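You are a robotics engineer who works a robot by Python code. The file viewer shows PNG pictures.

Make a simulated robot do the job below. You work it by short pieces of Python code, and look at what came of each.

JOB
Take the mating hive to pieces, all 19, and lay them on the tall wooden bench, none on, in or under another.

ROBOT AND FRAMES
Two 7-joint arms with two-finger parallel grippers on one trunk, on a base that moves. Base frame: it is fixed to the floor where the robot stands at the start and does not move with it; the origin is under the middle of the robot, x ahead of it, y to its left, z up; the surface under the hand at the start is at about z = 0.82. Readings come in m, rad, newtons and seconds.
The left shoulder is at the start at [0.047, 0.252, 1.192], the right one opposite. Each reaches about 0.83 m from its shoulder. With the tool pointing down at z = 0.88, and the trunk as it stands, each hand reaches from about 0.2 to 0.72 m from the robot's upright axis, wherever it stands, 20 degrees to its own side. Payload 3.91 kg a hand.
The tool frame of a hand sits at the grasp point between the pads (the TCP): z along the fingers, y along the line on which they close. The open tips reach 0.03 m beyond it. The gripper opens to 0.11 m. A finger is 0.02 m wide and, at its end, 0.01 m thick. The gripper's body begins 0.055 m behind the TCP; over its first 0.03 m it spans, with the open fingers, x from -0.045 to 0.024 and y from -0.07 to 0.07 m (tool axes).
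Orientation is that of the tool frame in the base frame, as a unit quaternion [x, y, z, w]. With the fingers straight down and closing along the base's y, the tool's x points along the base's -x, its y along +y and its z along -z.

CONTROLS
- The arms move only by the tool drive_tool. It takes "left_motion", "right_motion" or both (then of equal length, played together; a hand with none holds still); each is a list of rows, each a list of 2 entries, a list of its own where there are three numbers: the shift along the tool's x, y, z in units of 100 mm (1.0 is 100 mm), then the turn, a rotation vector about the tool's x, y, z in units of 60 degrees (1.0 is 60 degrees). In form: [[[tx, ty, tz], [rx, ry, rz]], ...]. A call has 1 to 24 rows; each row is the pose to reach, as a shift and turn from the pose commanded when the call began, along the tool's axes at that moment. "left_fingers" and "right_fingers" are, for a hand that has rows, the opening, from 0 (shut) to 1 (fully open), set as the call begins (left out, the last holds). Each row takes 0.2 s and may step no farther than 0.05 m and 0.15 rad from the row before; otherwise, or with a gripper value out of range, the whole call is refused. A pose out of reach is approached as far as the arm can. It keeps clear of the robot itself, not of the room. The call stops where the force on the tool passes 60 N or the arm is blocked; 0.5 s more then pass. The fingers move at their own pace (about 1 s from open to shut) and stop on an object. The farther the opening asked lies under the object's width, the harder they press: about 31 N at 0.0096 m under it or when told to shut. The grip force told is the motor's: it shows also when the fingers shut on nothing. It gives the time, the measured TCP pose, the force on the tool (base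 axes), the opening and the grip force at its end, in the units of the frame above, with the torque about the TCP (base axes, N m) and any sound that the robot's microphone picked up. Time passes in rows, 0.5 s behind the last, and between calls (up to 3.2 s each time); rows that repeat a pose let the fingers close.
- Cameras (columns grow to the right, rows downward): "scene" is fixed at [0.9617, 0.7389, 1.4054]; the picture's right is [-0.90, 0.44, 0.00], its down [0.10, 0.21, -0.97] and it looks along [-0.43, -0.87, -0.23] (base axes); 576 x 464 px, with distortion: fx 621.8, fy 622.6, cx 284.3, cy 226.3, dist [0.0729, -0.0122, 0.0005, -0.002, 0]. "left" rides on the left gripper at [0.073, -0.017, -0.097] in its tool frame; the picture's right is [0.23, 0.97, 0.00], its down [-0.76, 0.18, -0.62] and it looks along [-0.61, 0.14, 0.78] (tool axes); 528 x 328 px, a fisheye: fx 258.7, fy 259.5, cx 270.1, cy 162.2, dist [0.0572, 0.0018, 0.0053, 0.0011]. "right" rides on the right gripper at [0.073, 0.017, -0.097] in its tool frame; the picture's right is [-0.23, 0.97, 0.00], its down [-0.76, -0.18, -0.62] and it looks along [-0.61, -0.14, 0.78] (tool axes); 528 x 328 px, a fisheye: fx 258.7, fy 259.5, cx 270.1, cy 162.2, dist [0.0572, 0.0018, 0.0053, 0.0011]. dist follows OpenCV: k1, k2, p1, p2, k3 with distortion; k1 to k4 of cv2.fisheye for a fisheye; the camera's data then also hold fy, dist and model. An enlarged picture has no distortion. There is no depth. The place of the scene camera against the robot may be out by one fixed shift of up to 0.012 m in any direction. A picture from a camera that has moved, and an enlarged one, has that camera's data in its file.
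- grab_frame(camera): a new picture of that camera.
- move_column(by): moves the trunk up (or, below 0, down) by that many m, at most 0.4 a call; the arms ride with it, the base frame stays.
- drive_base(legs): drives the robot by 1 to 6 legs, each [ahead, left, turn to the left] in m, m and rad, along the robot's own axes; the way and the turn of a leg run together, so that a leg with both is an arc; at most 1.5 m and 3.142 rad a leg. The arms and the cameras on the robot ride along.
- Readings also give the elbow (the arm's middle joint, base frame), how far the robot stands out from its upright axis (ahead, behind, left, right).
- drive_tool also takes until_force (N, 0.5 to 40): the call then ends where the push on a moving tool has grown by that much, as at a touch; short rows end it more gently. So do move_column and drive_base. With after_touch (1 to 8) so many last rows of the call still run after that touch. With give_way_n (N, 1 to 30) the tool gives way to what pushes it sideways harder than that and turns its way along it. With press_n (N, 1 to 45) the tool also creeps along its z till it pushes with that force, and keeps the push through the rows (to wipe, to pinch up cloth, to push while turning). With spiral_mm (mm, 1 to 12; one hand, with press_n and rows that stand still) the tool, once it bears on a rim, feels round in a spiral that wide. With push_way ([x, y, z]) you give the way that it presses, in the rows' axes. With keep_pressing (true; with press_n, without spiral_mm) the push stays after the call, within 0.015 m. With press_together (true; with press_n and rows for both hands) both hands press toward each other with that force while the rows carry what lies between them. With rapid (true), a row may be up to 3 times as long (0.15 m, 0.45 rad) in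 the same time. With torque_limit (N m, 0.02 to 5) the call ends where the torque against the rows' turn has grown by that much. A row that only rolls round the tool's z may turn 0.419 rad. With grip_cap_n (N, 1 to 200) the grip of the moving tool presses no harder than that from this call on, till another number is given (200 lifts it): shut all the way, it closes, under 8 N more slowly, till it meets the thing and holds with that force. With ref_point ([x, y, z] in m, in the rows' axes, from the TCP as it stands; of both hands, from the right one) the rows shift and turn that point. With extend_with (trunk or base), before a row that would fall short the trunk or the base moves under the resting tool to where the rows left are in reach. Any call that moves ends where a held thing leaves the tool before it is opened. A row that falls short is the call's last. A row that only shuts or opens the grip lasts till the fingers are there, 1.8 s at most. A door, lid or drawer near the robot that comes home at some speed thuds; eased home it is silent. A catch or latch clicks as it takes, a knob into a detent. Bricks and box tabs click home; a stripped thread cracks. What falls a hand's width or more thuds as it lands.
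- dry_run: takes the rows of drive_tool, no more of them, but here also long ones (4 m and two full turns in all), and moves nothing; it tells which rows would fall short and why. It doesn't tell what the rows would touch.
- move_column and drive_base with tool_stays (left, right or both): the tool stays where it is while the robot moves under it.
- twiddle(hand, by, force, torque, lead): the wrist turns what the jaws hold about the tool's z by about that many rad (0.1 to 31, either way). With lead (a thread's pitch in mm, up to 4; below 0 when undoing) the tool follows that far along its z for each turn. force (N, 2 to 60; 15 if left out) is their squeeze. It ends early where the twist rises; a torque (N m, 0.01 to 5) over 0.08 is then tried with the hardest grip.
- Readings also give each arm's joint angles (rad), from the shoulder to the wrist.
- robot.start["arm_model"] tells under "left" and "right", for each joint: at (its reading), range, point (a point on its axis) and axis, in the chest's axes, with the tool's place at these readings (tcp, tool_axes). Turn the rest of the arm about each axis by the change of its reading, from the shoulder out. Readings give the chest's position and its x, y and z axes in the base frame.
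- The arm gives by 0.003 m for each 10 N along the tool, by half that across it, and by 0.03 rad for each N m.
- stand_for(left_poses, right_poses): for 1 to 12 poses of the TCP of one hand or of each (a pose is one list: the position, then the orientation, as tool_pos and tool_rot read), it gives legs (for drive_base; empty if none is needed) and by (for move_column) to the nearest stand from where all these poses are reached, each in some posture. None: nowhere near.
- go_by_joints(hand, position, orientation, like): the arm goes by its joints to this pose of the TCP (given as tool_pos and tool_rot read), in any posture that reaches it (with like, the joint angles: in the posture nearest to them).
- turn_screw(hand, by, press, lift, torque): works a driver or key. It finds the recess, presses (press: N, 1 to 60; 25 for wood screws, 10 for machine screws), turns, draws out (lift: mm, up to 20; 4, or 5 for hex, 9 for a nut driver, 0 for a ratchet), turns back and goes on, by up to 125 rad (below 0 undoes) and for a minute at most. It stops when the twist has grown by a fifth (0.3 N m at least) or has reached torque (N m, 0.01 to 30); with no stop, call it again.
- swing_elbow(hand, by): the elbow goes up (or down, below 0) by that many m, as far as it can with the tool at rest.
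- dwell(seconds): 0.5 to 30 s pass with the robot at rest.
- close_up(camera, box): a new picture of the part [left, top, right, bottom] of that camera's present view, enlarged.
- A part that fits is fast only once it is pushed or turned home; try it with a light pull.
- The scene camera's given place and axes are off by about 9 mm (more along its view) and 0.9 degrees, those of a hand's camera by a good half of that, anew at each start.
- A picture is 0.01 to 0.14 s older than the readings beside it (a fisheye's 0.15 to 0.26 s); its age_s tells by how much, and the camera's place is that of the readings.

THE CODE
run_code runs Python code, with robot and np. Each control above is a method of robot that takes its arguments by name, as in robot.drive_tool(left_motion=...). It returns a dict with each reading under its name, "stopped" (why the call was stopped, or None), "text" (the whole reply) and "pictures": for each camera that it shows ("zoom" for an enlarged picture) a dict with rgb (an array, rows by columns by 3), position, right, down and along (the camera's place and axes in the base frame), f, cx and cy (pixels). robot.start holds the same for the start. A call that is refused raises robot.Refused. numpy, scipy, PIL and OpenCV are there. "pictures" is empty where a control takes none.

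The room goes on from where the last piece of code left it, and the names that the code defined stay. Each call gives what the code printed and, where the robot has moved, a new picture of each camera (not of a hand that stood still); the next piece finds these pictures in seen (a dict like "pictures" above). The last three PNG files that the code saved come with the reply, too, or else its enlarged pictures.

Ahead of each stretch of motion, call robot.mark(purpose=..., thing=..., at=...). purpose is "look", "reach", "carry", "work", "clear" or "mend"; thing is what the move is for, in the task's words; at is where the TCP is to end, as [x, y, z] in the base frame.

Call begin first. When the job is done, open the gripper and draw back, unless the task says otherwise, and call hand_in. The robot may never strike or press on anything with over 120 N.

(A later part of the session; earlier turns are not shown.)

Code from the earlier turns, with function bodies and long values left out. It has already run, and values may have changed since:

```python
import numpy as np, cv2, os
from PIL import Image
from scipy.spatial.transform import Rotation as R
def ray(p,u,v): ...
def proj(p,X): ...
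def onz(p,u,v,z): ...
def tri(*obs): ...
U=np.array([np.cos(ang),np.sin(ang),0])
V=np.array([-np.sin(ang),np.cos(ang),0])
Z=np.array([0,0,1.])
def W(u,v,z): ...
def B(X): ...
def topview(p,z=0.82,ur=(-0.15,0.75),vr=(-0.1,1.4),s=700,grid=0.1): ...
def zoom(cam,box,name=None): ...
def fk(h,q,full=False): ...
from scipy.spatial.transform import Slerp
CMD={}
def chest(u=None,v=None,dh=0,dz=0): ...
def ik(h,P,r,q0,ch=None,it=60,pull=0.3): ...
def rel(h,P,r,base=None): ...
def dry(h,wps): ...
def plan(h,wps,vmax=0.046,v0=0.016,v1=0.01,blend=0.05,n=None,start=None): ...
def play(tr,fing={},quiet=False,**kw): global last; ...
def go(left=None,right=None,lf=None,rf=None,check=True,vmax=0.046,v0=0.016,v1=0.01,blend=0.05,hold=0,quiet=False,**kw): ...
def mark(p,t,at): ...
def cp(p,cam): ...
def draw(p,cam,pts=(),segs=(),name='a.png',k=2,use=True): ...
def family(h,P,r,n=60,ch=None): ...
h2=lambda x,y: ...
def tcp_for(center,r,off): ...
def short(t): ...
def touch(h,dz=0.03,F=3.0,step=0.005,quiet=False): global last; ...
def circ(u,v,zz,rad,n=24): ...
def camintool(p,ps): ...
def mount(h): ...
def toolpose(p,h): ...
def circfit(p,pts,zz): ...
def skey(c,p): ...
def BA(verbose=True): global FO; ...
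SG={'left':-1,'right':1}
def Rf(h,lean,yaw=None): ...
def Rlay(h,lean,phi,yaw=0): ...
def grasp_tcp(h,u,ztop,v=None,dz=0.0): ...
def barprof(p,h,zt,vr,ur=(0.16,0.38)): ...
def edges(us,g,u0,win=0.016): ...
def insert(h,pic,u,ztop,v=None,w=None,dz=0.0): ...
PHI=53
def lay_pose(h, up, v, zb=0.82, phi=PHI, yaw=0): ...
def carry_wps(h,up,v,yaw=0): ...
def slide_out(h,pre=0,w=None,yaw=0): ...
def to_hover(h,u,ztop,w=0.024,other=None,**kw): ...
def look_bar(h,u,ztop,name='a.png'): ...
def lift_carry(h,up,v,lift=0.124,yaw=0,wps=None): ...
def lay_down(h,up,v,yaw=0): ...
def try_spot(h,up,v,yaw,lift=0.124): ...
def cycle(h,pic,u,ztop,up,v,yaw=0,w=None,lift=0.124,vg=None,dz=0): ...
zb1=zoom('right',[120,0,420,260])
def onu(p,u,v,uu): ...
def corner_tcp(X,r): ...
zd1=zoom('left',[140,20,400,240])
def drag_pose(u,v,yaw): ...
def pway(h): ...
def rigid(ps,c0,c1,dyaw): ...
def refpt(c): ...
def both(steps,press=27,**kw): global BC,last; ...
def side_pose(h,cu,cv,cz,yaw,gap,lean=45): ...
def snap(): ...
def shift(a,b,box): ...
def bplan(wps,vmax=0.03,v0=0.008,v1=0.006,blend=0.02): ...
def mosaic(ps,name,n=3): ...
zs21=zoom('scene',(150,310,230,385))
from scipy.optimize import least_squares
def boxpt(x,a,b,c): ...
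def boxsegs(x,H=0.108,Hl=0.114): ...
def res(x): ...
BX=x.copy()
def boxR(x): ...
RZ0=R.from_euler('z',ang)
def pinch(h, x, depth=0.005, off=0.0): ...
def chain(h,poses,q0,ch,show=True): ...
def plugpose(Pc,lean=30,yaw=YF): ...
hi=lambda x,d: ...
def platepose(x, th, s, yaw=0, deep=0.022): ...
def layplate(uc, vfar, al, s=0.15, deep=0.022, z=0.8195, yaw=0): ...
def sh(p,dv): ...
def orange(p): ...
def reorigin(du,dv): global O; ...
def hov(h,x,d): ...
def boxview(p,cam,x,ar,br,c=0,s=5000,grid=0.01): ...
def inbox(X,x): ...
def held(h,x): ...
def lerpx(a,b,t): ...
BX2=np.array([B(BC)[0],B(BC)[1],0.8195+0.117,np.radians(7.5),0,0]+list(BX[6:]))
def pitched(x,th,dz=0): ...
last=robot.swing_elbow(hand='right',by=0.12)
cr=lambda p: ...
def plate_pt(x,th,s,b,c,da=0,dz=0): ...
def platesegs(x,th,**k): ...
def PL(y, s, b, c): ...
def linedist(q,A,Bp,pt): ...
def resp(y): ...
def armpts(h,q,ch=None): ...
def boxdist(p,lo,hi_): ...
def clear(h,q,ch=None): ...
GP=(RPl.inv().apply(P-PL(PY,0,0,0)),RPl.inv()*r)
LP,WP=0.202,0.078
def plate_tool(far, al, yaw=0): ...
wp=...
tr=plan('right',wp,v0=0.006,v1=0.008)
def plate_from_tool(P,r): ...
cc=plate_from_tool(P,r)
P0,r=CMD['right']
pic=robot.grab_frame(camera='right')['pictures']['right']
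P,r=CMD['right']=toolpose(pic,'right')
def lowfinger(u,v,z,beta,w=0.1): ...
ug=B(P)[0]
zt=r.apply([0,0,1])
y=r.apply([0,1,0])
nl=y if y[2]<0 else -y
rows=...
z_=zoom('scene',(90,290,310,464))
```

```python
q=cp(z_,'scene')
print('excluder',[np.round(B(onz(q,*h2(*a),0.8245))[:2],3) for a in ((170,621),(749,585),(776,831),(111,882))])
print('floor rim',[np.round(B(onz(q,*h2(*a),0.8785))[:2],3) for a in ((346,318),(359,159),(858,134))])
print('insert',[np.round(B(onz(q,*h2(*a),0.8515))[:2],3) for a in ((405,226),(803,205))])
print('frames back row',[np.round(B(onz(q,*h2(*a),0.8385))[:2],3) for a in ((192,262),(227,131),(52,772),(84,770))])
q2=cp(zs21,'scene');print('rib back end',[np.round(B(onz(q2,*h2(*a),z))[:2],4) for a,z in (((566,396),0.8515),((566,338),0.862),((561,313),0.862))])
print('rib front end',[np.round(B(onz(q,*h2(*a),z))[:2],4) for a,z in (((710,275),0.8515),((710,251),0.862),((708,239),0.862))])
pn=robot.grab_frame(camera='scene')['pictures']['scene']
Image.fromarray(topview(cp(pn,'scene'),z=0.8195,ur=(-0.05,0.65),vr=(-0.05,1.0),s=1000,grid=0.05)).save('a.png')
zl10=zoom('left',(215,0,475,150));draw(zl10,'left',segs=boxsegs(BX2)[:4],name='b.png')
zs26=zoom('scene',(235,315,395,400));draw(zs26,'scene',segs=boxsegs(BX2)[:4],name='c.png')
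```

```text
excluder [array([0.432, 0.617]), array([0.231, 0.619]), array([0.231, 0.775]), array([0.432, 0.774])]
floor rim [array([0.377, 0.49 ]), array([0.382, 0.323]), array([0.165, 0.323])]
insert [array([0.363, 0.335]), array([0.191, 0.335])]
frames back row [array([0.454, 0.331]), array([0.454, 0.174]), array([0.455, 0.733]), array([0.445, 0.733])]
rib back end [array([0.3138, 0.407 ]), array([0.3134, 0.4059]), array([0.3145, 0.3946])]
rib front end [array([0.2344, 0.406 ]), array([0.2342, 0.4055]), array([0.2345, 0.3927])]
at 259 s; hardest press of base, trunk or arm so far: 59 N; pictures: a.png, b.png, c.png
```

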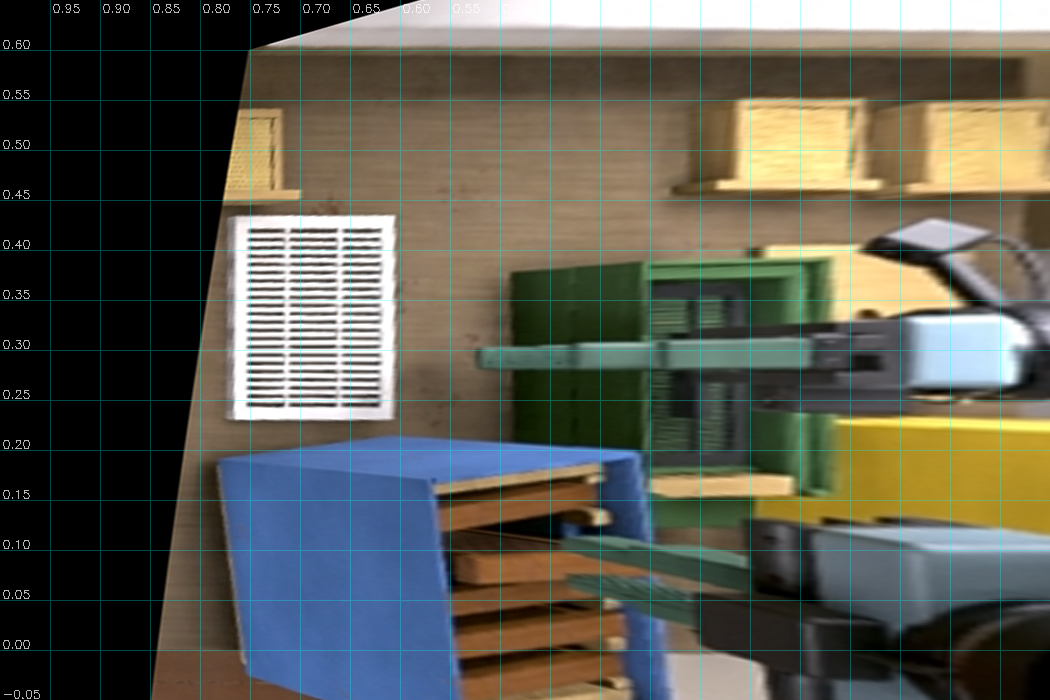

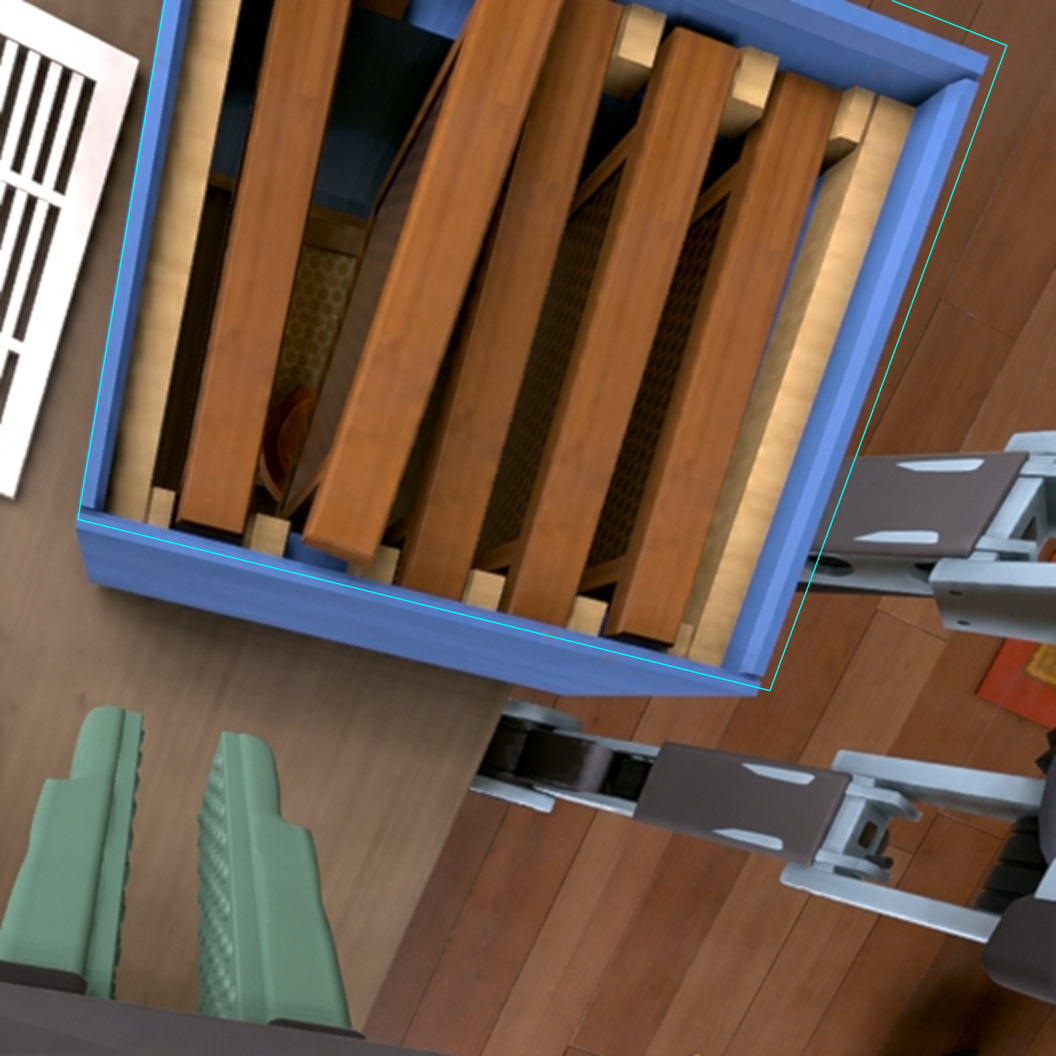

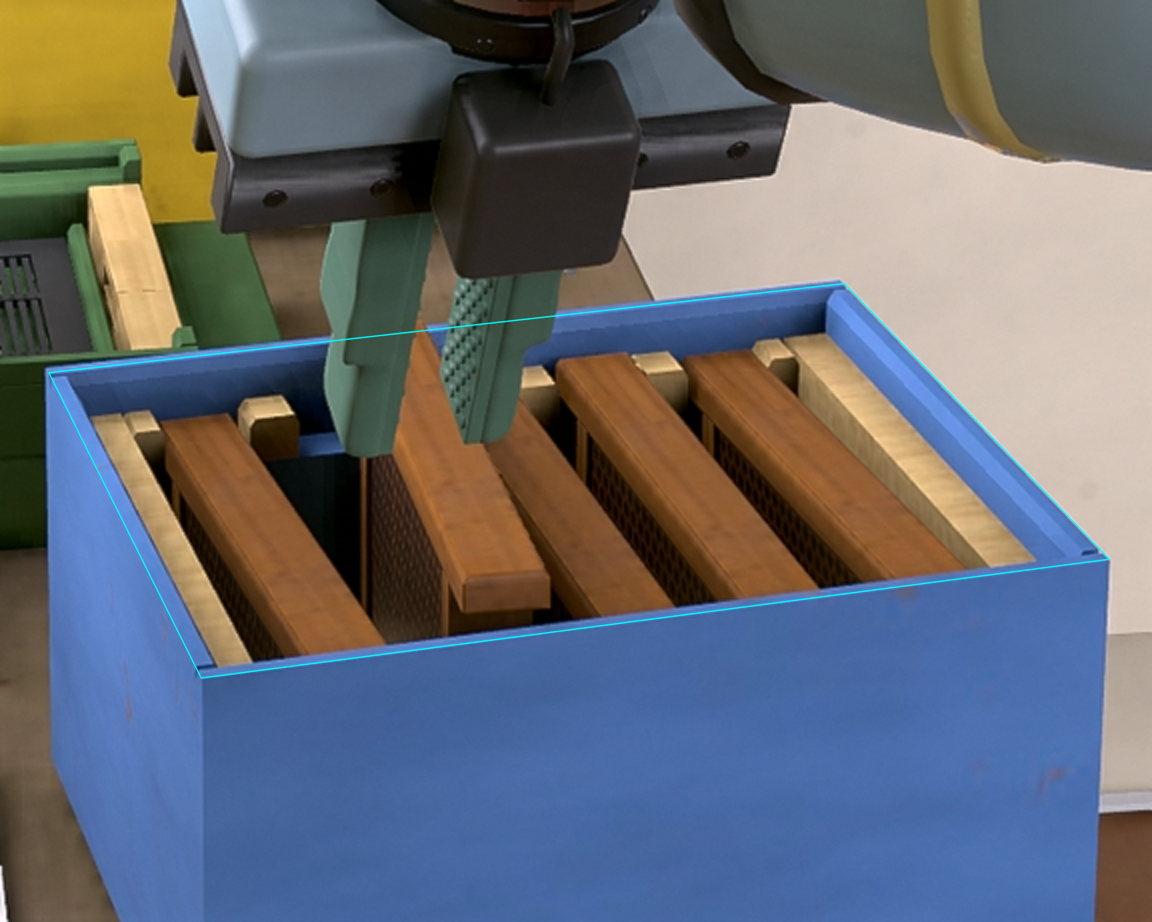

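```python
zs27=zoom('scene',(0,240,160,464));draw(zs27,'scene',name='a.png')
draw(zb1,'left',name='b.png');draw(zd1,'left',name='c.png');print(B(zb1['position']),B(zd1['position']))
```

```text
[0.3796 0.467  1.2466] [0.4534 0.6535 1.0008]
at 259 s; hardest press of base, trunk or arm so far: 59 N; pictures: a.png, b.png, c.png
```

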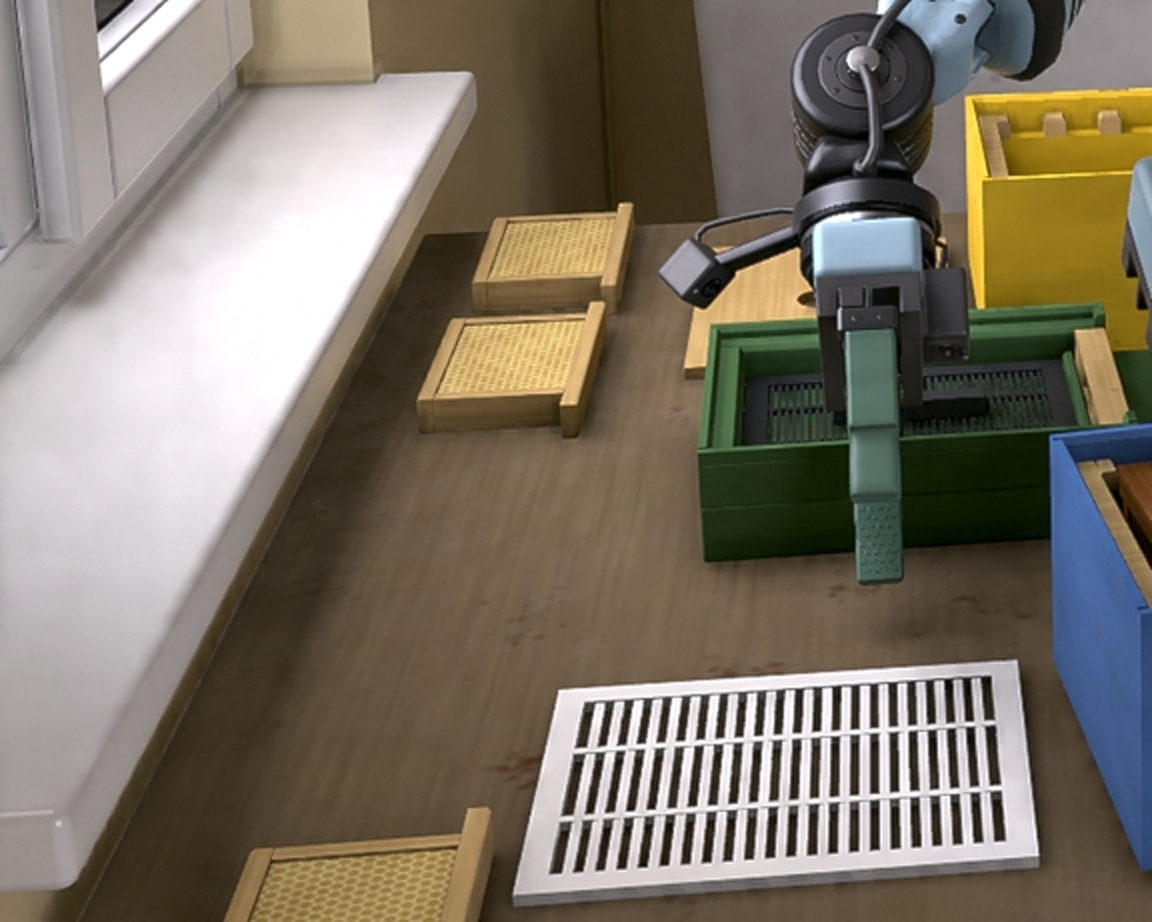

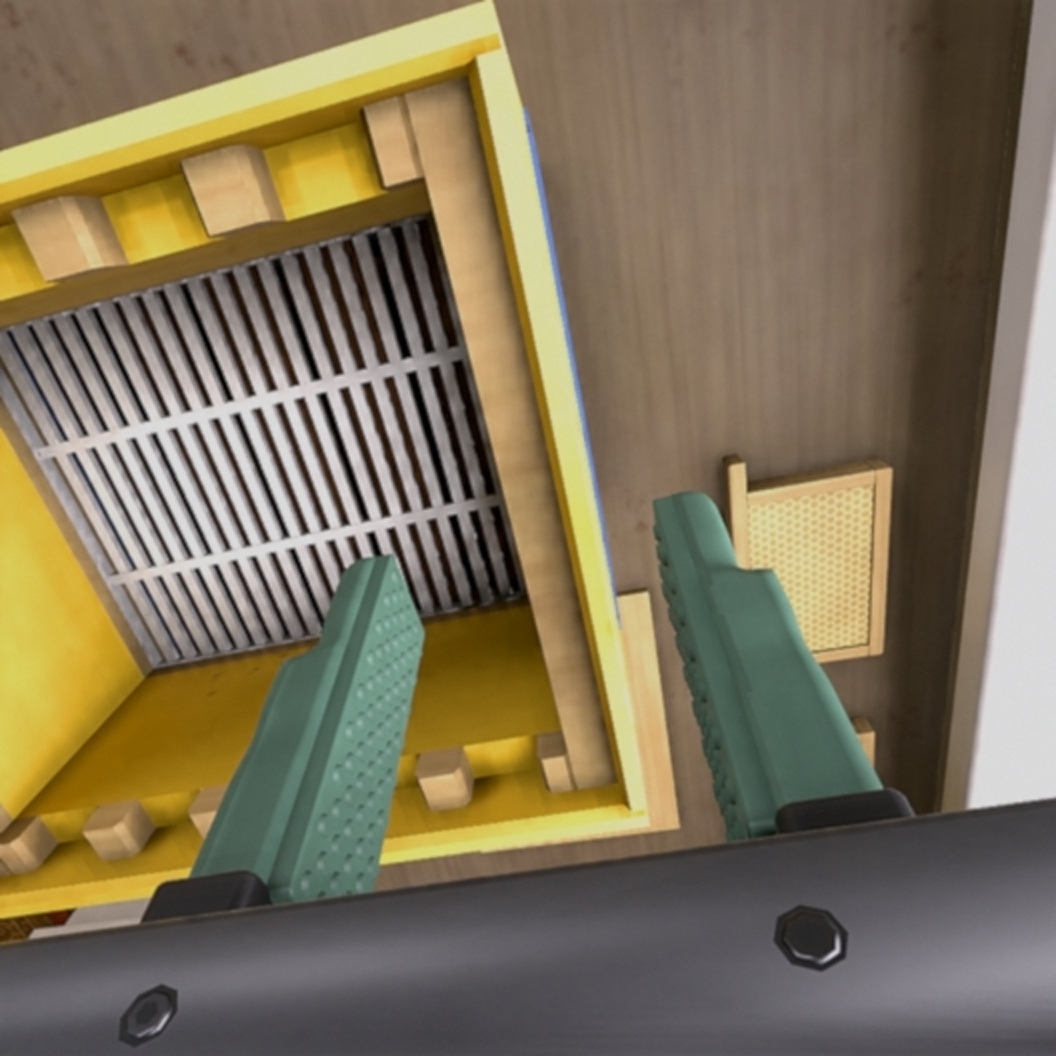

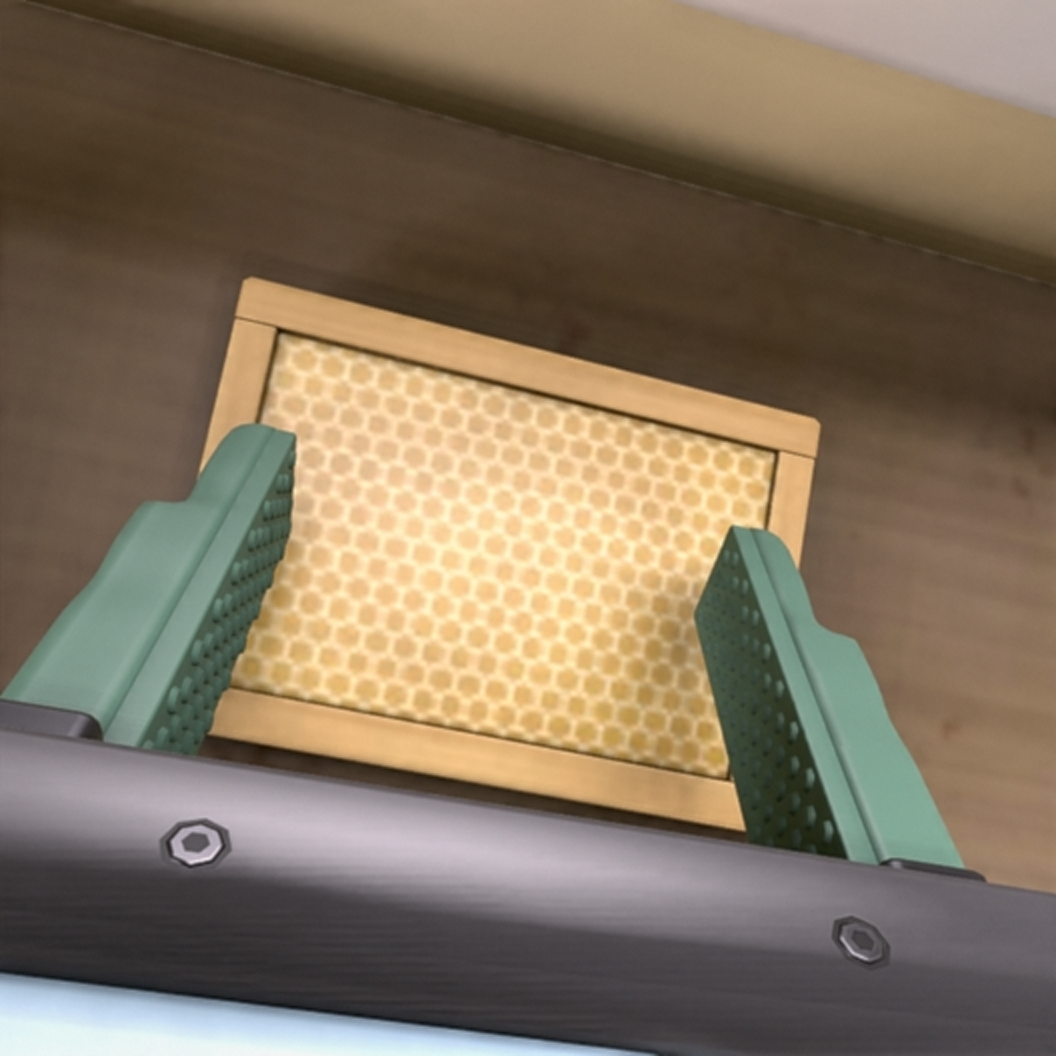

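```python
qa=cp(zs27,'scene');qb=cp(zb1,'right');qc=cp(zd1,'left')
def plane(q,a,b):
    o,d1=ray(q,*h2(*a));_,d2=ray(q,*h2(*b));n=np.cross(d1,d2);return n/np.linalg.norm(n),o
def uz(pls,v):
    A=np.array([[n@U,n@Z] for n,o in pls]);b=np.array([n@(o-W(0,v,0)) for n,o in pls]);s=np.linalg.lstsq(A,b,rcond=None)[0];return s,A@s-b
print('lower edge',uz([plane(qa,(476,112),(80,872)),plane(qb,(1031,0),(945,812)),plane(qc,(672,0),(1056,118))],0.5))
print('top edge',uz([plane(qa,(471,73),(60,812)),plane(qb,(1056,65),(967,808))],0.5))
print('bench back',B(onz(qa,*h2(423,235),.8195)),B(onz(qa,*h2(78,920),.8195)),B(onz(qc,*h2(30,3),.8195)),B(onz(qc,*h2(1056,286),.8195)))
```

```text
lower edge (array([0.5564, 0.8976]), array([-0.0023, -0.002 , -0.0003]))
top edge (array([0.4482, 1.1126]), array([ 0., -0.]))
bench back [ 0.5932 -0.0209  0.8195] [0.5956 0.7598 0.8195] [0.5932 0.7488 0.8195] [0.5901 0.5095 0.8195]
at 259 s; hardest press of base, trunk or arm so far: 59 N; pictures: none, as the robot has not moved
```

```python
def grid(xr,yr,zr,n=(3,5,4)): return np.stack(np.meshgrid(np.linspace(*xr,n[0]),np.linspace(*yr,n[1]),np.linspace(*zr,n[2]),indexing='ij'),-1).reshape(-1,3)
def handpts(h):
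    sg=-1 if h=='left' else 1
    return np.r_[grid((-.026,.026),(-.07,.07),(-.115,-.055),(3,8,4)),grid((-.045,-.024),(-.025,.025),(-.095,-.055),(2,3,3)),grid((.062,.108),(sg*.017-.022,sg*.017+.022),(-.135,-.085),(3,3,3))]
def sd_box(p,lo,hi_):
    d=np.maximum(np.array(lo)-p,p-np.array(hi_));return np.linalg.norm(np.maximum(d,0),axis=-1)+np.minimum(d.max(-1),0)
def sd_all(Pw,blue=True):
    p=B(Pw);o={}
    if blue: o['blue']=sd_box(inbox(Pw,BXN),(-.108,-.084,-.117),(.108,.084,0))
    o['yellow']=sd_box(p,(.014,.10,.82),(.233,.275,.937));o['floor']=np.minimum(sd_box(p,(.16,.32,.82),(.38,.495,.879)),sd_box(p,(.125,.32,.82),(.16,.495,.849)))
    o['roof']=np.minimum(np.maximum(sd_box(p,(.02,.986,.82),(.228,1.235,.915)),(p[:,2]-0.902+0.33*np.abs(p[:,0]-.124))*0.95),sd_box(p,(.115,.986,.82),(.133,1.235,.916)))
    o['sill']=sd_box(p,(.555,-.3,.895),(.8,1.0,.925));o['bench']=sd_box(p,(-.003,-.02,.7),(.6,1.26,.8195))
    return o
def check(h,tr,q0=None,blue=True,extra=None,show=True,skip=0):
    q=np.array(last[h+'_joint angles'] if q0 is None else q0);C,CA=chest();worst={};emax=0;mm=9
    for i,(P,r) in enumerate(tr):
        q,e,m,el=ik(h,P,r,q,(C,CA),it=12,pull=0);emax=max(emax,e);mm=min(mm,m)
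        pts=C+fk(h,q,True)[2]@CA.T
        parts=[('hand',P+r.apply(handpts(h)),0),('wrist',P+r.apply([[0,0,z] for z in (-.14,-.165,-.193)]),0.047),('forearm',np.linspace(pts[3],pts[5],10),0.058)]
        if extra is not None and i>=skip: parts.append(('load',P+r.apply(extra),0))
        for nm,X,rad in parts:
            for k,d in sd_all(X,blue).items():
                d=d.min()-rad
                if d<worst.get((nm,k),(9,))[0]: worst[(nm,k)]=(round(float(d),3),i)
    w=sorted([(v,k) for k,v in worst.items() if v[0]<0.03])
    if show: print(h,len(tr),'rows, ik err %.3f margin %.2f'%(emax,mm),'elbow',np.round(B(el),2),['%s/%s %.3f@%d'%(*k,*v) for v,k in w])
    return q
BXN=BX2.copy();YAW=7.7;LEAN={'left':22,'right':24}
def framepts(h):
    r0=Rf(h,LEAN[h],0);tcp=-0.005*Z-0.0205*r0.apply([0,0,1])
    X=np.r_[grid((-.0095,.0095),(-.077,.077),(-.009,0),(2,7,2)),grid((-.0095,.0095),(-.06,.06),(-.087,-.009),(2,7,5))]
    return r0.inv().apply(RZ0.apply(X)-tcp)
def gpose(h,X,yaw=None,dz=0):
    r=Rf(h,LEAN[h],yaw);return X+(dz-0.005)*Z-0.0205*r.apply([0,0,1]),r
def carry2(h,P,r,up,v,yaw=0,ztop=0.927):
    top=(P+(1.04-ztop)*Z,r,0.014);b=B(top[0]);side=-SG[h]
    if h=='left': mid=(W(b[0]+0.55*(up-0.1-b[0]),0.70+0.8*(v-0.70) if v<0.95 else 0.9,b[2]-0.012),Rlay(h,LEAN[h],18,4+yaw*.4),0.06)
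    else: mid=(W(0.27,0.62,b[2]-0.005),Rlay(h,LEAN[h],18,4+yaw*.4),0.06)
    return [top,mid,lay_pose(h,up-0.012,v,0.885,48,yaw)+(0.04,),lay_pose(h,up,v,0.831,PHI,yaw)]
def test_spot(h,a,up,v,yaw=0,q0=None):
    P,r=gpose(h,boxpt(BXN,a,0,-0.01));st=(P,r)
    q=check(h,plan(h,[(P+0.08*Z,r),st]),show=False) if q0 is None else q0
    wp=carry2(h,P,r,up,v,yaw);tr=plan(h,wp,v0=0.006,v1=0.007,start=st)
    Pl,rl=lay_pose(h,up,v,0.82,PHI,yaw);Ub=R.from_euler('z',yaw,degrees=True).apply(U)
    q=check(h,tr,q,extra=framepts(h),skip=5)
    check(h,[(Pl-a_*Ub+b_*Z,rl) for a_,b_ in ((0,0),(.015,-.001),(.024,.004),(.036,.02))],q)
    return short(dry(h,[(P+0.08*Z,r),st]+[w[:2] for w in wp]+[lay_pose(h,up+0.004,v,0.812,yaw=yaw)]))
for a,up,v,yaw in ((0.02,0.52,1.172,8),(0.02,0.51,1.172,12),(0.02,0.43,1.17,0),(0.067,0.43,1.035,0),(0,0.43,0.87,0),(-0.034,0.335,0.875,0)):
    print('---',a,up,v,yaw);print(test_spot('left',a,up,v,yaw))
```

```text
--- 0.02 0.52 1.172 8
left 20 rows, ik err 0.000 margin 0.36 elbow [0.02 1.09 1.09] ['load/blue 0.012@5', 'load/bench 0.012@19']
left 4 rows, ik err 0.000 margin 0.21 elbow [-0.03  1.16  1.09] []
row 7 (row 7: the arm is stretched; short by 0.008 m and 0.0 rad; the last pose is in reach with the trunk moved by -0.15 m; with 
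--- 0.02 0.51 1.172 12
left 20 rows, ik err 0.000 margin 0.36 elbow [-0.01  1.13  1.08] ['load/blue 0.012@5', 'load/bench 0.012@19']
left 4 rows, ik err 0.000 margin 0.63 elbow [-0.05  1.17  1.1 ] []
OK
--- 0.02 0.43 1.17 0
left 19 rows, ik err 0.000 margin 0.36 elbow [-0.07  1.19  1.1 ] ['load/blue 0.009@6', 'load/bench 0.012@18', 'hand/roof 0.029@18']
left 4 rows, ik err 0.000 margin 0.45 elbow [-0.11  1.21  1.12] ['hand/roof 0.012@2']
OK
--- 0.067 0.43 1.035 0
left 16 rows, ik err 0.000 margin 0.53 elbow [-0.07  1.19  1.11] ['load/bench 0.012@15', 'load/blue 0.013@5', 'hand/roof 0.029@15']
left 4 rows, ik err 0.000 margin 0.92 elbow [-0.09  1.2   1.13] ['hand/roof 0.012@2']
OK
--- 0 0.43 0.87 0
left 15 rows, ik err 0.000 margin 0.30 elbow [-0.01  1.14  1.1 ] ['load/blue 0.008@6', 'load/bench 0.012@14']
left 4 rows, ik err 0.000 margin 0.22 elbow [-0.03  1.16  1.1 ] []
OK
--- -0.034 0.335 0.875 0
left 15 rows, ik err 0.002 margin 0.00 elbow [-0.06  1.18  1.11] ['load/blue 0.001@7', 'load/bench 0.012@14']
left 4 rows, ik err 0.011 margin 0.00 elbow [-0.1   1.19  1.09] ['wrist/roof 0.025@1', 'hand/roof 0.026@1', 'forearm/roof 0.027@0']
OK
at 259 s; hardest press of base, trunk or arm so far: 59 N; pictures: scene
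```

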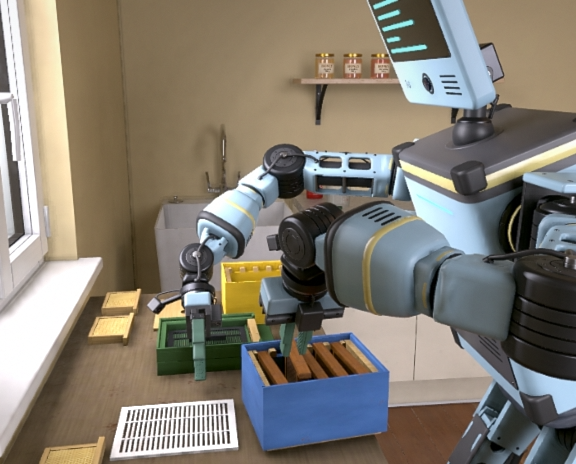

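```python
Lq=cp(zl10,'left');Sq=cp(zs26,'scene')
obs=[(Lq,(1,1),(77,524)),(Lq,(-1,1),(757,695)),(Lq,(-1,-1),(987,59)),(Sq,(1,1),(197,672)),(Sq,(-1,1),(1107,560)),(Sq,(-1,-1),(840,282)),(Sq,(1,-1),(47,369))]
def resb(y):
    x=np.r_[y[:3],y[3],0,0];return np.concatenate([proj(q,boxpt(x,i*0.1074,j*0.0837,0))[0]-h2(*px) for q,(i,j),px in obs])
sol=least_squares(resb,BX2[:4]);print(sol.x,np.degrees(sol.x[3]),np.round(sol.fun,1))
BXN=np.r_[sol.x[:2],0.9365,sol.x[3],0,0,BX[6:]]
for nm,a,b in (('#4 left back',(305,540),(463,575)),('#4 left front',(371,558),(549,571)),('#2 right back',(676,28),(556,358)),('#2 right front',(740,48),(628,352)),('#1 right back',(783,72),(686,356)),('#1 right front',(840,93),(752,350))):
    X,e=tri((Lq,*h2(*a)),(Sq,*h2(*b)));print(nm,np.round(inbox(X,BXN),4),e)
for c in (0.004,0.007): print(c,[np.round(inbox(onz(Lq,*h2(*a),0.9365+c),BXN),4) for a in ((305,540),(371,558),(477,0),(562,0))])
for c in (-0.014,-0.009): print(c,'#3',[np.round(inbox(onz(Lq,*h2(*a),0.9365+c),BXN),4)[:2] for a in ((398,583),(463,596),(620,10))],'#5',[np.round(inbox(onz(Lq,*h2(*a),0.9365+c),BXN),4)[:2] for a in ((177,520),(245,533),(273,0),(351,0))])
```

```text
[0.0977 0.7014 0.9369 0.1269] 7.2730938422592715 [-3.8 -0.1  2.5  1.2  6.3 -2.4 -1.3  4.4 -0.4  1.6  1.5  2.  -0.9  2.5]
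#4 left back [0.045  0.0759 0.0134] [0.0007, 0.0007]
#4 left front [0.0254 0.0757 0.0116] [0.0012, 0.0012]
#2 right back [-0.0223 -0.0684 -0.004 ] [0.0007, 0.0007]
#2 right front [-0.0422 -0.071  -0.006 ] [0.0012, 0.0012]
#1 right back [-0.0586 -0.0728 -0.01  ] [0.0014, 0.0014]
#1 right front [-0.0772 -0.0739 -0.011 ] [0.0015, 0.0015]
0.004 [array([0.0439, 0.0736, 0.004 ]), array([0.0246, 0.0739, 0.004 ]), array([ 0.0328, -0.0532,  0.004 ]), array([ 0.0123, -0.059 ,  0.004 ])]
0.007 [array([0.0444, 0.0743, 0.007 ]), array([0.0254, 0.0745, 0.007 ]), array([ 0.0335, -0.0508,  0.007 ]), array([ 0.0132, -0.0566,  0.007 ])]
-0.014 #3 [array([0.0096, 0.0748]), array([-0.0114,  0.0738]), array([-0.0096, -0.0759])] #5 [array([0.0787, 0.073 ]), array([0.0585, 0.0718]), array([ 0.0804, -0.0525]), array([ 0.0609, -0.0581])]
-0.009 #3 [array([0.0112, 0.0758]), array([-0.0094,  0.0748]), array([-0.0077, -0.0718])] #5 [array([0.0789, 0.0741]), array([0.059 , 0.0729]), array([ 0.0806, -0.0489]), array([ 0.0614, -0.0544])]
at 259 s; hardest press of base, trunk or arm so far: 59 N; pictures: none, as the robot has not moved
```

```python
YAW=7.3
X4=boxpt(BXN,0.0285,0,0.008)
def gpose4(X,yaw,tilt,dz):
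    Q=R.from_rotvec(np.radians(tilt)*V);r=Q*Rf('left',LEAN['left'],yaw)
    return X+Q.apply((dz-0.005)*Z)-0.0205*r.apply([0,0,1]),r
P4,r4=gpose4(X4,2,-4,0.003)
def blockpose(X,lean=12,yaw=1.3):   # X: middle of the block's top
    r=Rf('right',lean,yaw);return X-0.011*Z-0.03*r.apply([0,0,1]),r
Pb,rb=blockpose(W(0.1705,0.407,0.871))
wl=[(P4+0.07*Z+0.03*V,r4,0.03),(P4+0.032*Z,r4)]
wr=[(W(0.25,0.53,0.99),R.from_quat(Slerp([0,1],R.concatenate([CMD['right'][1],rb]))(0.45).as_quat()),0.05),(Pb+0.07*Z,rb,0.03),(Pb+0.03*Z,rb)]
check('left',plan('left',wl));check('right',plan('right',wr));
mark('reach','frame of the mating hive',P4)
go(left=wl,right=wr,lf=0.028,rf=0.03,v1=0.008)
zl=zoom('left',(165,0,385,220));zr=zoom('right',(165,0,385,220));mosaic([zl,zr],'a.png',2)
```

```text
left 7 rows, ik err 0.000 margin 0.34 elbow [0.05 1.09 1.18] []
right 16 rows, ik err 0.000 margin 0.00 elbow [0.   0.19 1.3 ] ['hand/floor 0.027@0']
left rows 16 err 0.0030 0.013
right rows 16 err 0.0014 0.010
t 262.6 stopped=None
 left uvz [0.1254 0.7106 0.9914] w 0.0273 gf 0.0 F [0.3, 0.2, -0.3] T [0.0, 0.03, 0.0] q [ 1.92  0.66 -1.61  2.13 -1.66  1.15 -0.06]
 right uvz [0.1705 0.4021 0.9197] w 0.0298 gf 0.0 F [0.3, 0.2, 0.5] T [0.01, 0.0, 0.05] q [ 2.2   0.92 -2.16  1.94 -1.4   1.   -0.7 ] 
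 chest [-0.2492  0.6506  1.1936] ["left joints allow a turn about the tool's z of: [2.967, -3.142]", "right joints allow a turn about the tool's z of: [3.84, -2.269]", 'hardest press of base, trunk or arm so far: 59 N', 'stops so far: 2']
at 263 s; hardest press of base, trunk or arm so far: 59 N; pictures: scene, right, left, a.png
```

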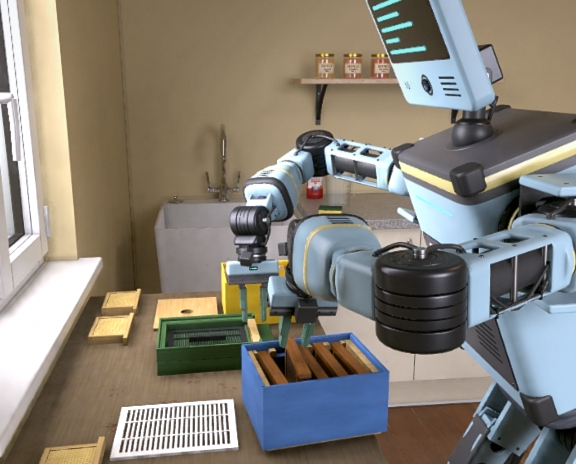

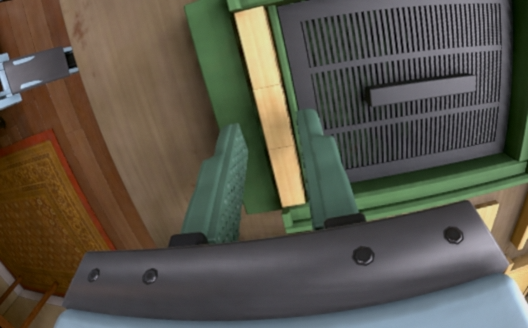

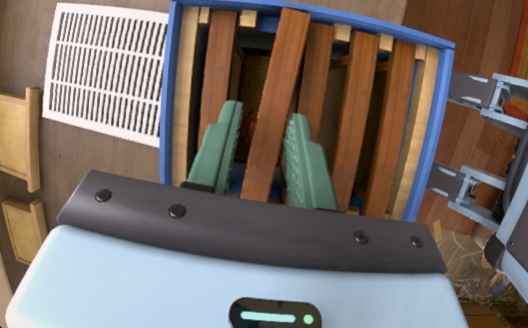

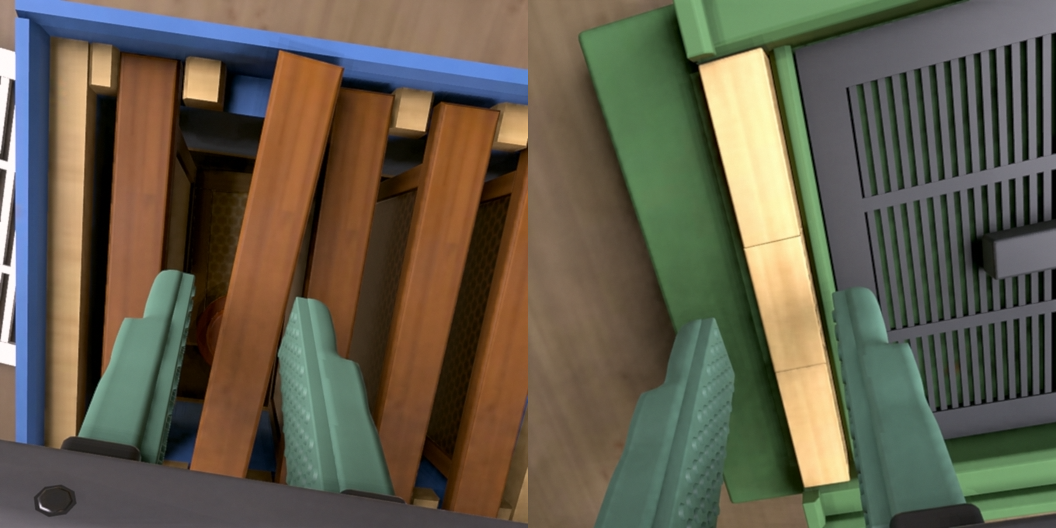

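```python
ql_=cp(zl,'left');qr_=cp(zr,'right')
for h,p in (('left',zl),('right',zr)): CMD[h]=toolpose(p,h)
tl=CMD['left'][0]+CMD['left'][1].apply([0,0,.03]);print('left tip',np.round(inbox(tl,BXN),4))
for nm,a,b in (('#4 right back',(279,50),None),('#4 right front',(343,68),None)):
    print(nm,[np.round(inbox(onz(ql_,*a,0.9365+c),BXN),4) for c in (0.002,0.006)])
print('#4 right end by scene',np.round(inbox(tri((ql_,279,50),(Sq,*h2(418,322)))[0],BXN),4))
for nm,a,b in (('#2 right back',(440,102),(556,358)),('#2 right front',(499,111),(628,352)),('#5 right back',(121,54),(161,421)),('#5 right front',(180,60),(229,414))):
    X,e=tri((ql_,*a),(Sq,*h2(*b)));print(nm,np.round(inbox(X,BXN),4),e)
print('rim corner',np.round(inbox(onz(ql_,17,10,0.9365),BXN),4))
Image.fromarray(boxview(zl,'left',BXN,(-0.06,0.12),(-0.1,0.1),c=0.007)).save('a.png')
print('block',[np.round(B(onz(qr_,*a,0.871))[:2],4) for a in ((171,65),(235,48),(276,487),(321,480))],'tip',B(CMD['right'][0]+CMD['right'][1].apply([0,0,.03])))
zi=zoom('right',(260,0,528,230));draw(zi,'right',name='b.png')
```

```text
left tip [ 0.0293 -0.006   0.0277]
#4 right back [array([ 0.0265, -0.0815,  0.002 ]), array([ 0.0266, -0.0802,  0.006 ])]
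#4 right front [array([ 0.007 , -0.0792,  0.002 ]), array([ 0.0076, -0.078 ,  0.006 ])]
#4 right end by scene [ 0.0194 -0.077   0.008 ]
#2 right back [-0.0261 -0.0767 -0.0076] [0.0004, 0.0004]
#2 right front [-0.0457 -0.0766 -0.0081] [0.0004, 0.0004]
#5 right back [ 0.0775 -0.0797 -0.0146] [0.0011, 0.0011]
#5 right front [ 0.0591 -0.0807 -0.0153] [0.0015, 0.0015]
rim corner [ 0.1035 -0.0826  0.    ]
block [array([0.162 , 0.4743]), array([0.1784, 0.4744]), array([0.1642, 0.3434]), array([0.1804, 0.3438])] tip [0.1699 0.4075 0.8905]
at 263 s; hardest press of base, trunk or arm so far: 59 N; pictures: a.png, b.png
```

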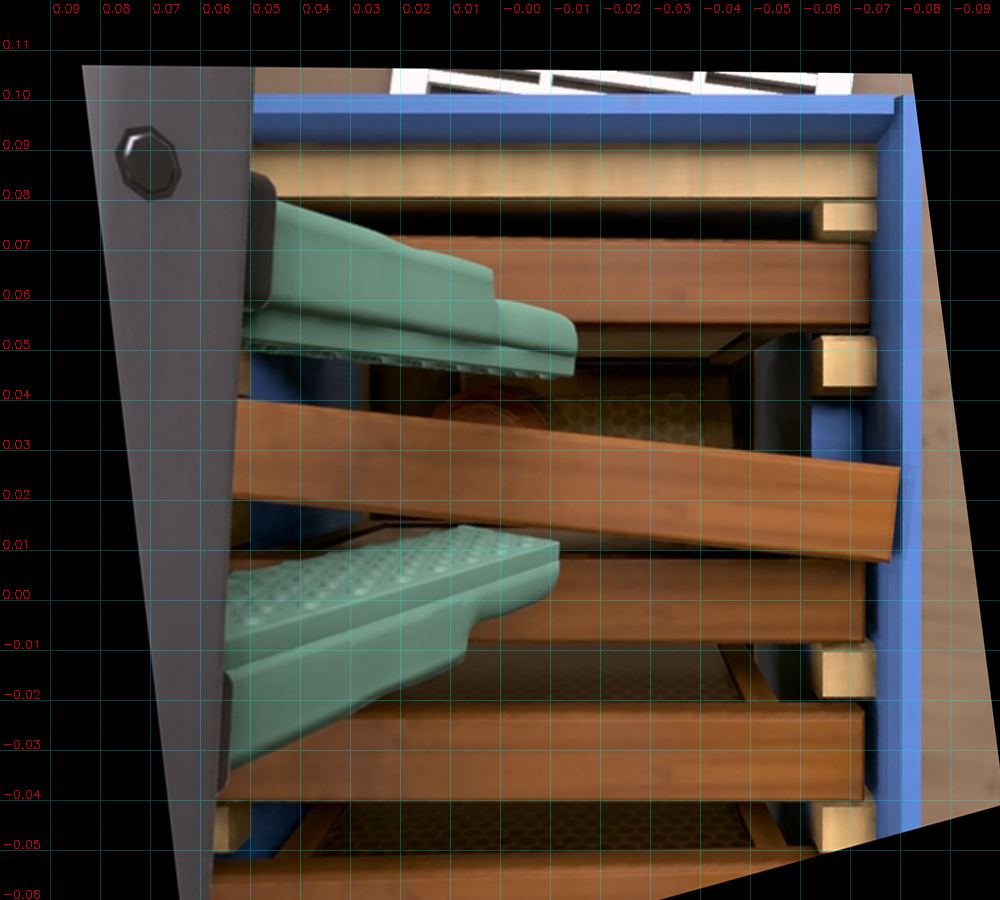

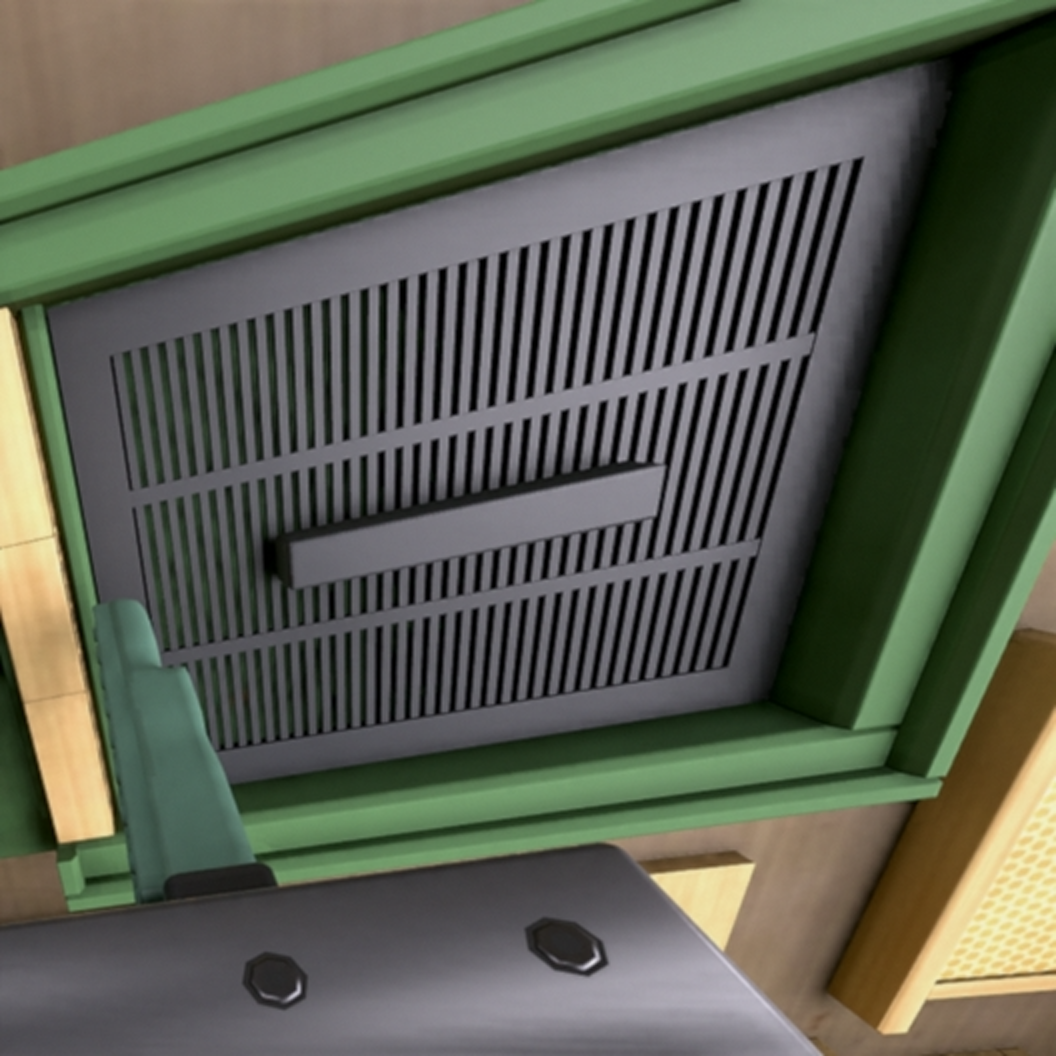

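```python
P4,r4=gpose4(boxpt(BXN,0.025,-0.002,0.008),1.5,-4,0.003)
Pb,rb=blockpose(W(0.171,0.409,0.871))
ds=(0.026,0.019,0.012,0.006,0.002,0)
mark('reach','frame of the mating hive',P4)
ok=play({'left':[(P4+d*Z,r4) for d in ds],'right':[(Pb+d*Z,rb) for d in ds]},until_force=4,quiet=True)
if ok: play({h:[CMD[h]] for h in CMD},{'left':0,'right':0})
mosaic([zoom('left',(165,0,385,220)),zoom('right',(165,0,385,220))],'a.png',2)
```

```text
left rows 6 err 0.0029 0.005
right rows 6 err 0.0025 0.005
t 264.9 stopped=stopped in row 6 (left hand): the force on the tool changed by as much as was asked; the commanded pose now lies on the row's line, as far along as the tool got
 left uvz [0.1239 0.7097 0.9602] w 0.0273 gf 0.0 F [-0.9, -0.3, 0.5] T [0.0, 0.0, 0.0] q [ 1.86  0.66 -1.66  2.12 -1.73  1.1  -0.07]
 right uvz [0.1725 0.403  0.8915] w 0.0298 gf 0.1 F [-0.1, 0.5, -0.3] T [-0.01, 0.02, 0.02] q [ 2.12  0.9  -2.17  1.9  -1.46  0.94 -0.7 ] 
 chest [-0.251   0.6515  1.1983] ["left joints allow a turn about the tool's z of: [2.967, -3.142]", "right joints allow a turn about the tool's z of: [3.665, -2.269]", 'hardest press of base, trunk or arm so far: 59 N', 'stops so far: 2', "stopped in row 6 (left hand): the force on the tool changed by as much as was asked; the commanded pose now lies on the row's line, as far along as the tool got"]
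at 265 s; hardest press of base, trunk or arm so far: 59 N; pictures: scene, right, left, a.png
```

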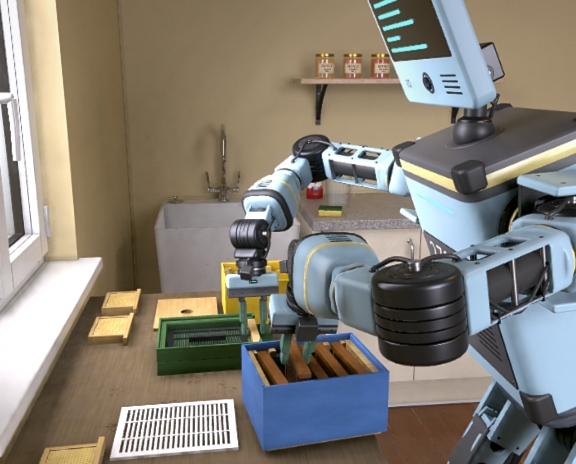

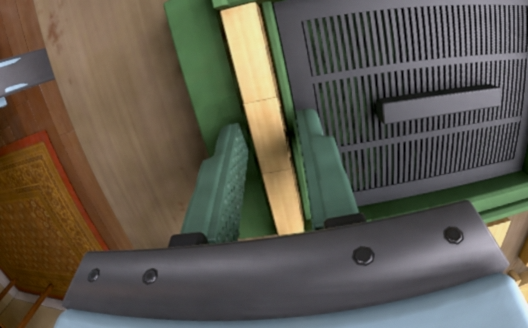

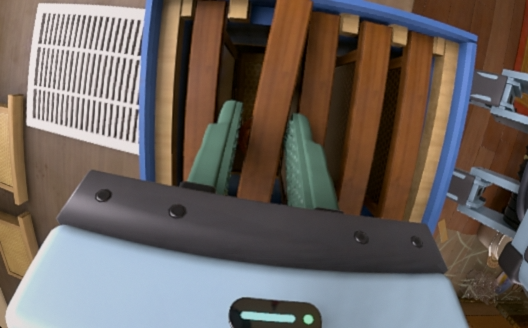

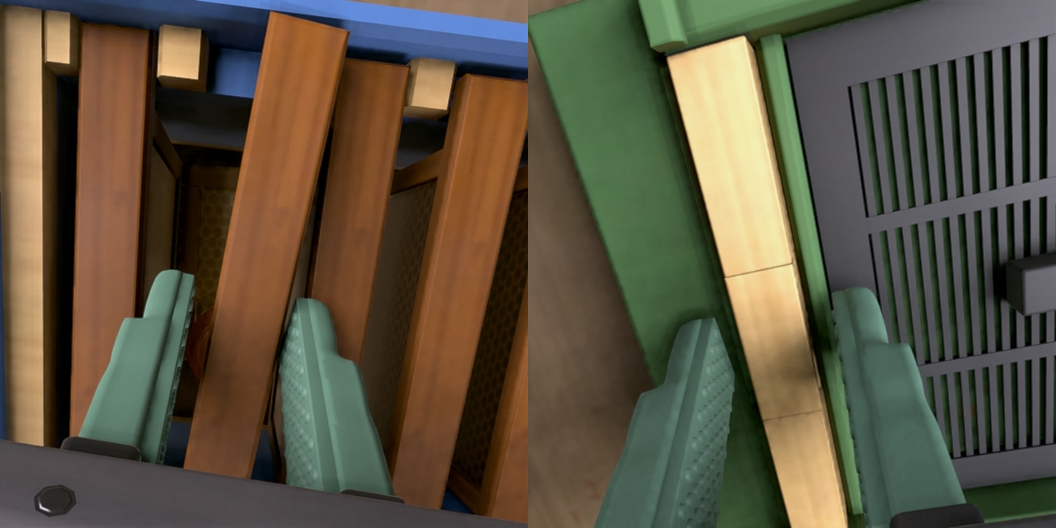

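```python
S=snap()
for h in S: CMD[h]=toolpose(S[h],h)
print(B(CMD['left'][0])-B(P4),B(CMD['right'][0])-B(Pb))
play({'left':[(CMD['left'][0]+0.0005*Z,r4)],'right':[(Pb,rb)]},{'left':0,'right':0})
zl=zoom('left',(165,0,385,220));zr=zoom('right',(165,0,385,220));mosaic([zl,zr],'a.png',2)
```

```text
[ 0.0015 -0.0017 -0.001 ] [-0.0003  0.0004  0.0009]
left rows 1 err 0.0032 0.007
right rows 1 err 0.0016 0.006
t 265.5 stopped=None
 left uvz [0.1238 0.7115 0.96  ] w 0.0189 gf 31.1 F [-0.4, 0.0, 0.7] T [0.0, 0.03, -0.01] q [ 1.86  0.66 -1.66  2.13 -1.75  1.1  -0.07]
 right uvz [0.1726 0.4021 0.8893] w 0.0157 gf 30.9 F [-0.6, -0.2, 1.0] T [-0.04, 0.01, -0.06] q [ 2.12  0.9  -2.17  1.9  -1.45  0.94 -0.71] 
 chest [-0.251   0.6515  1.1984] ["left joints allow a turn about the tool's z of: [2.967, -3.142]", "right joints allow a turn about the tool's z of: [3.665, -2.269]", 'hardest press of base, trunk or arm so far: 59 N', 'stops so far: 2']
at 266 s; hardest press of base, trunk or arm so far: 59 N; pictures: scene, right, left, a.png
```

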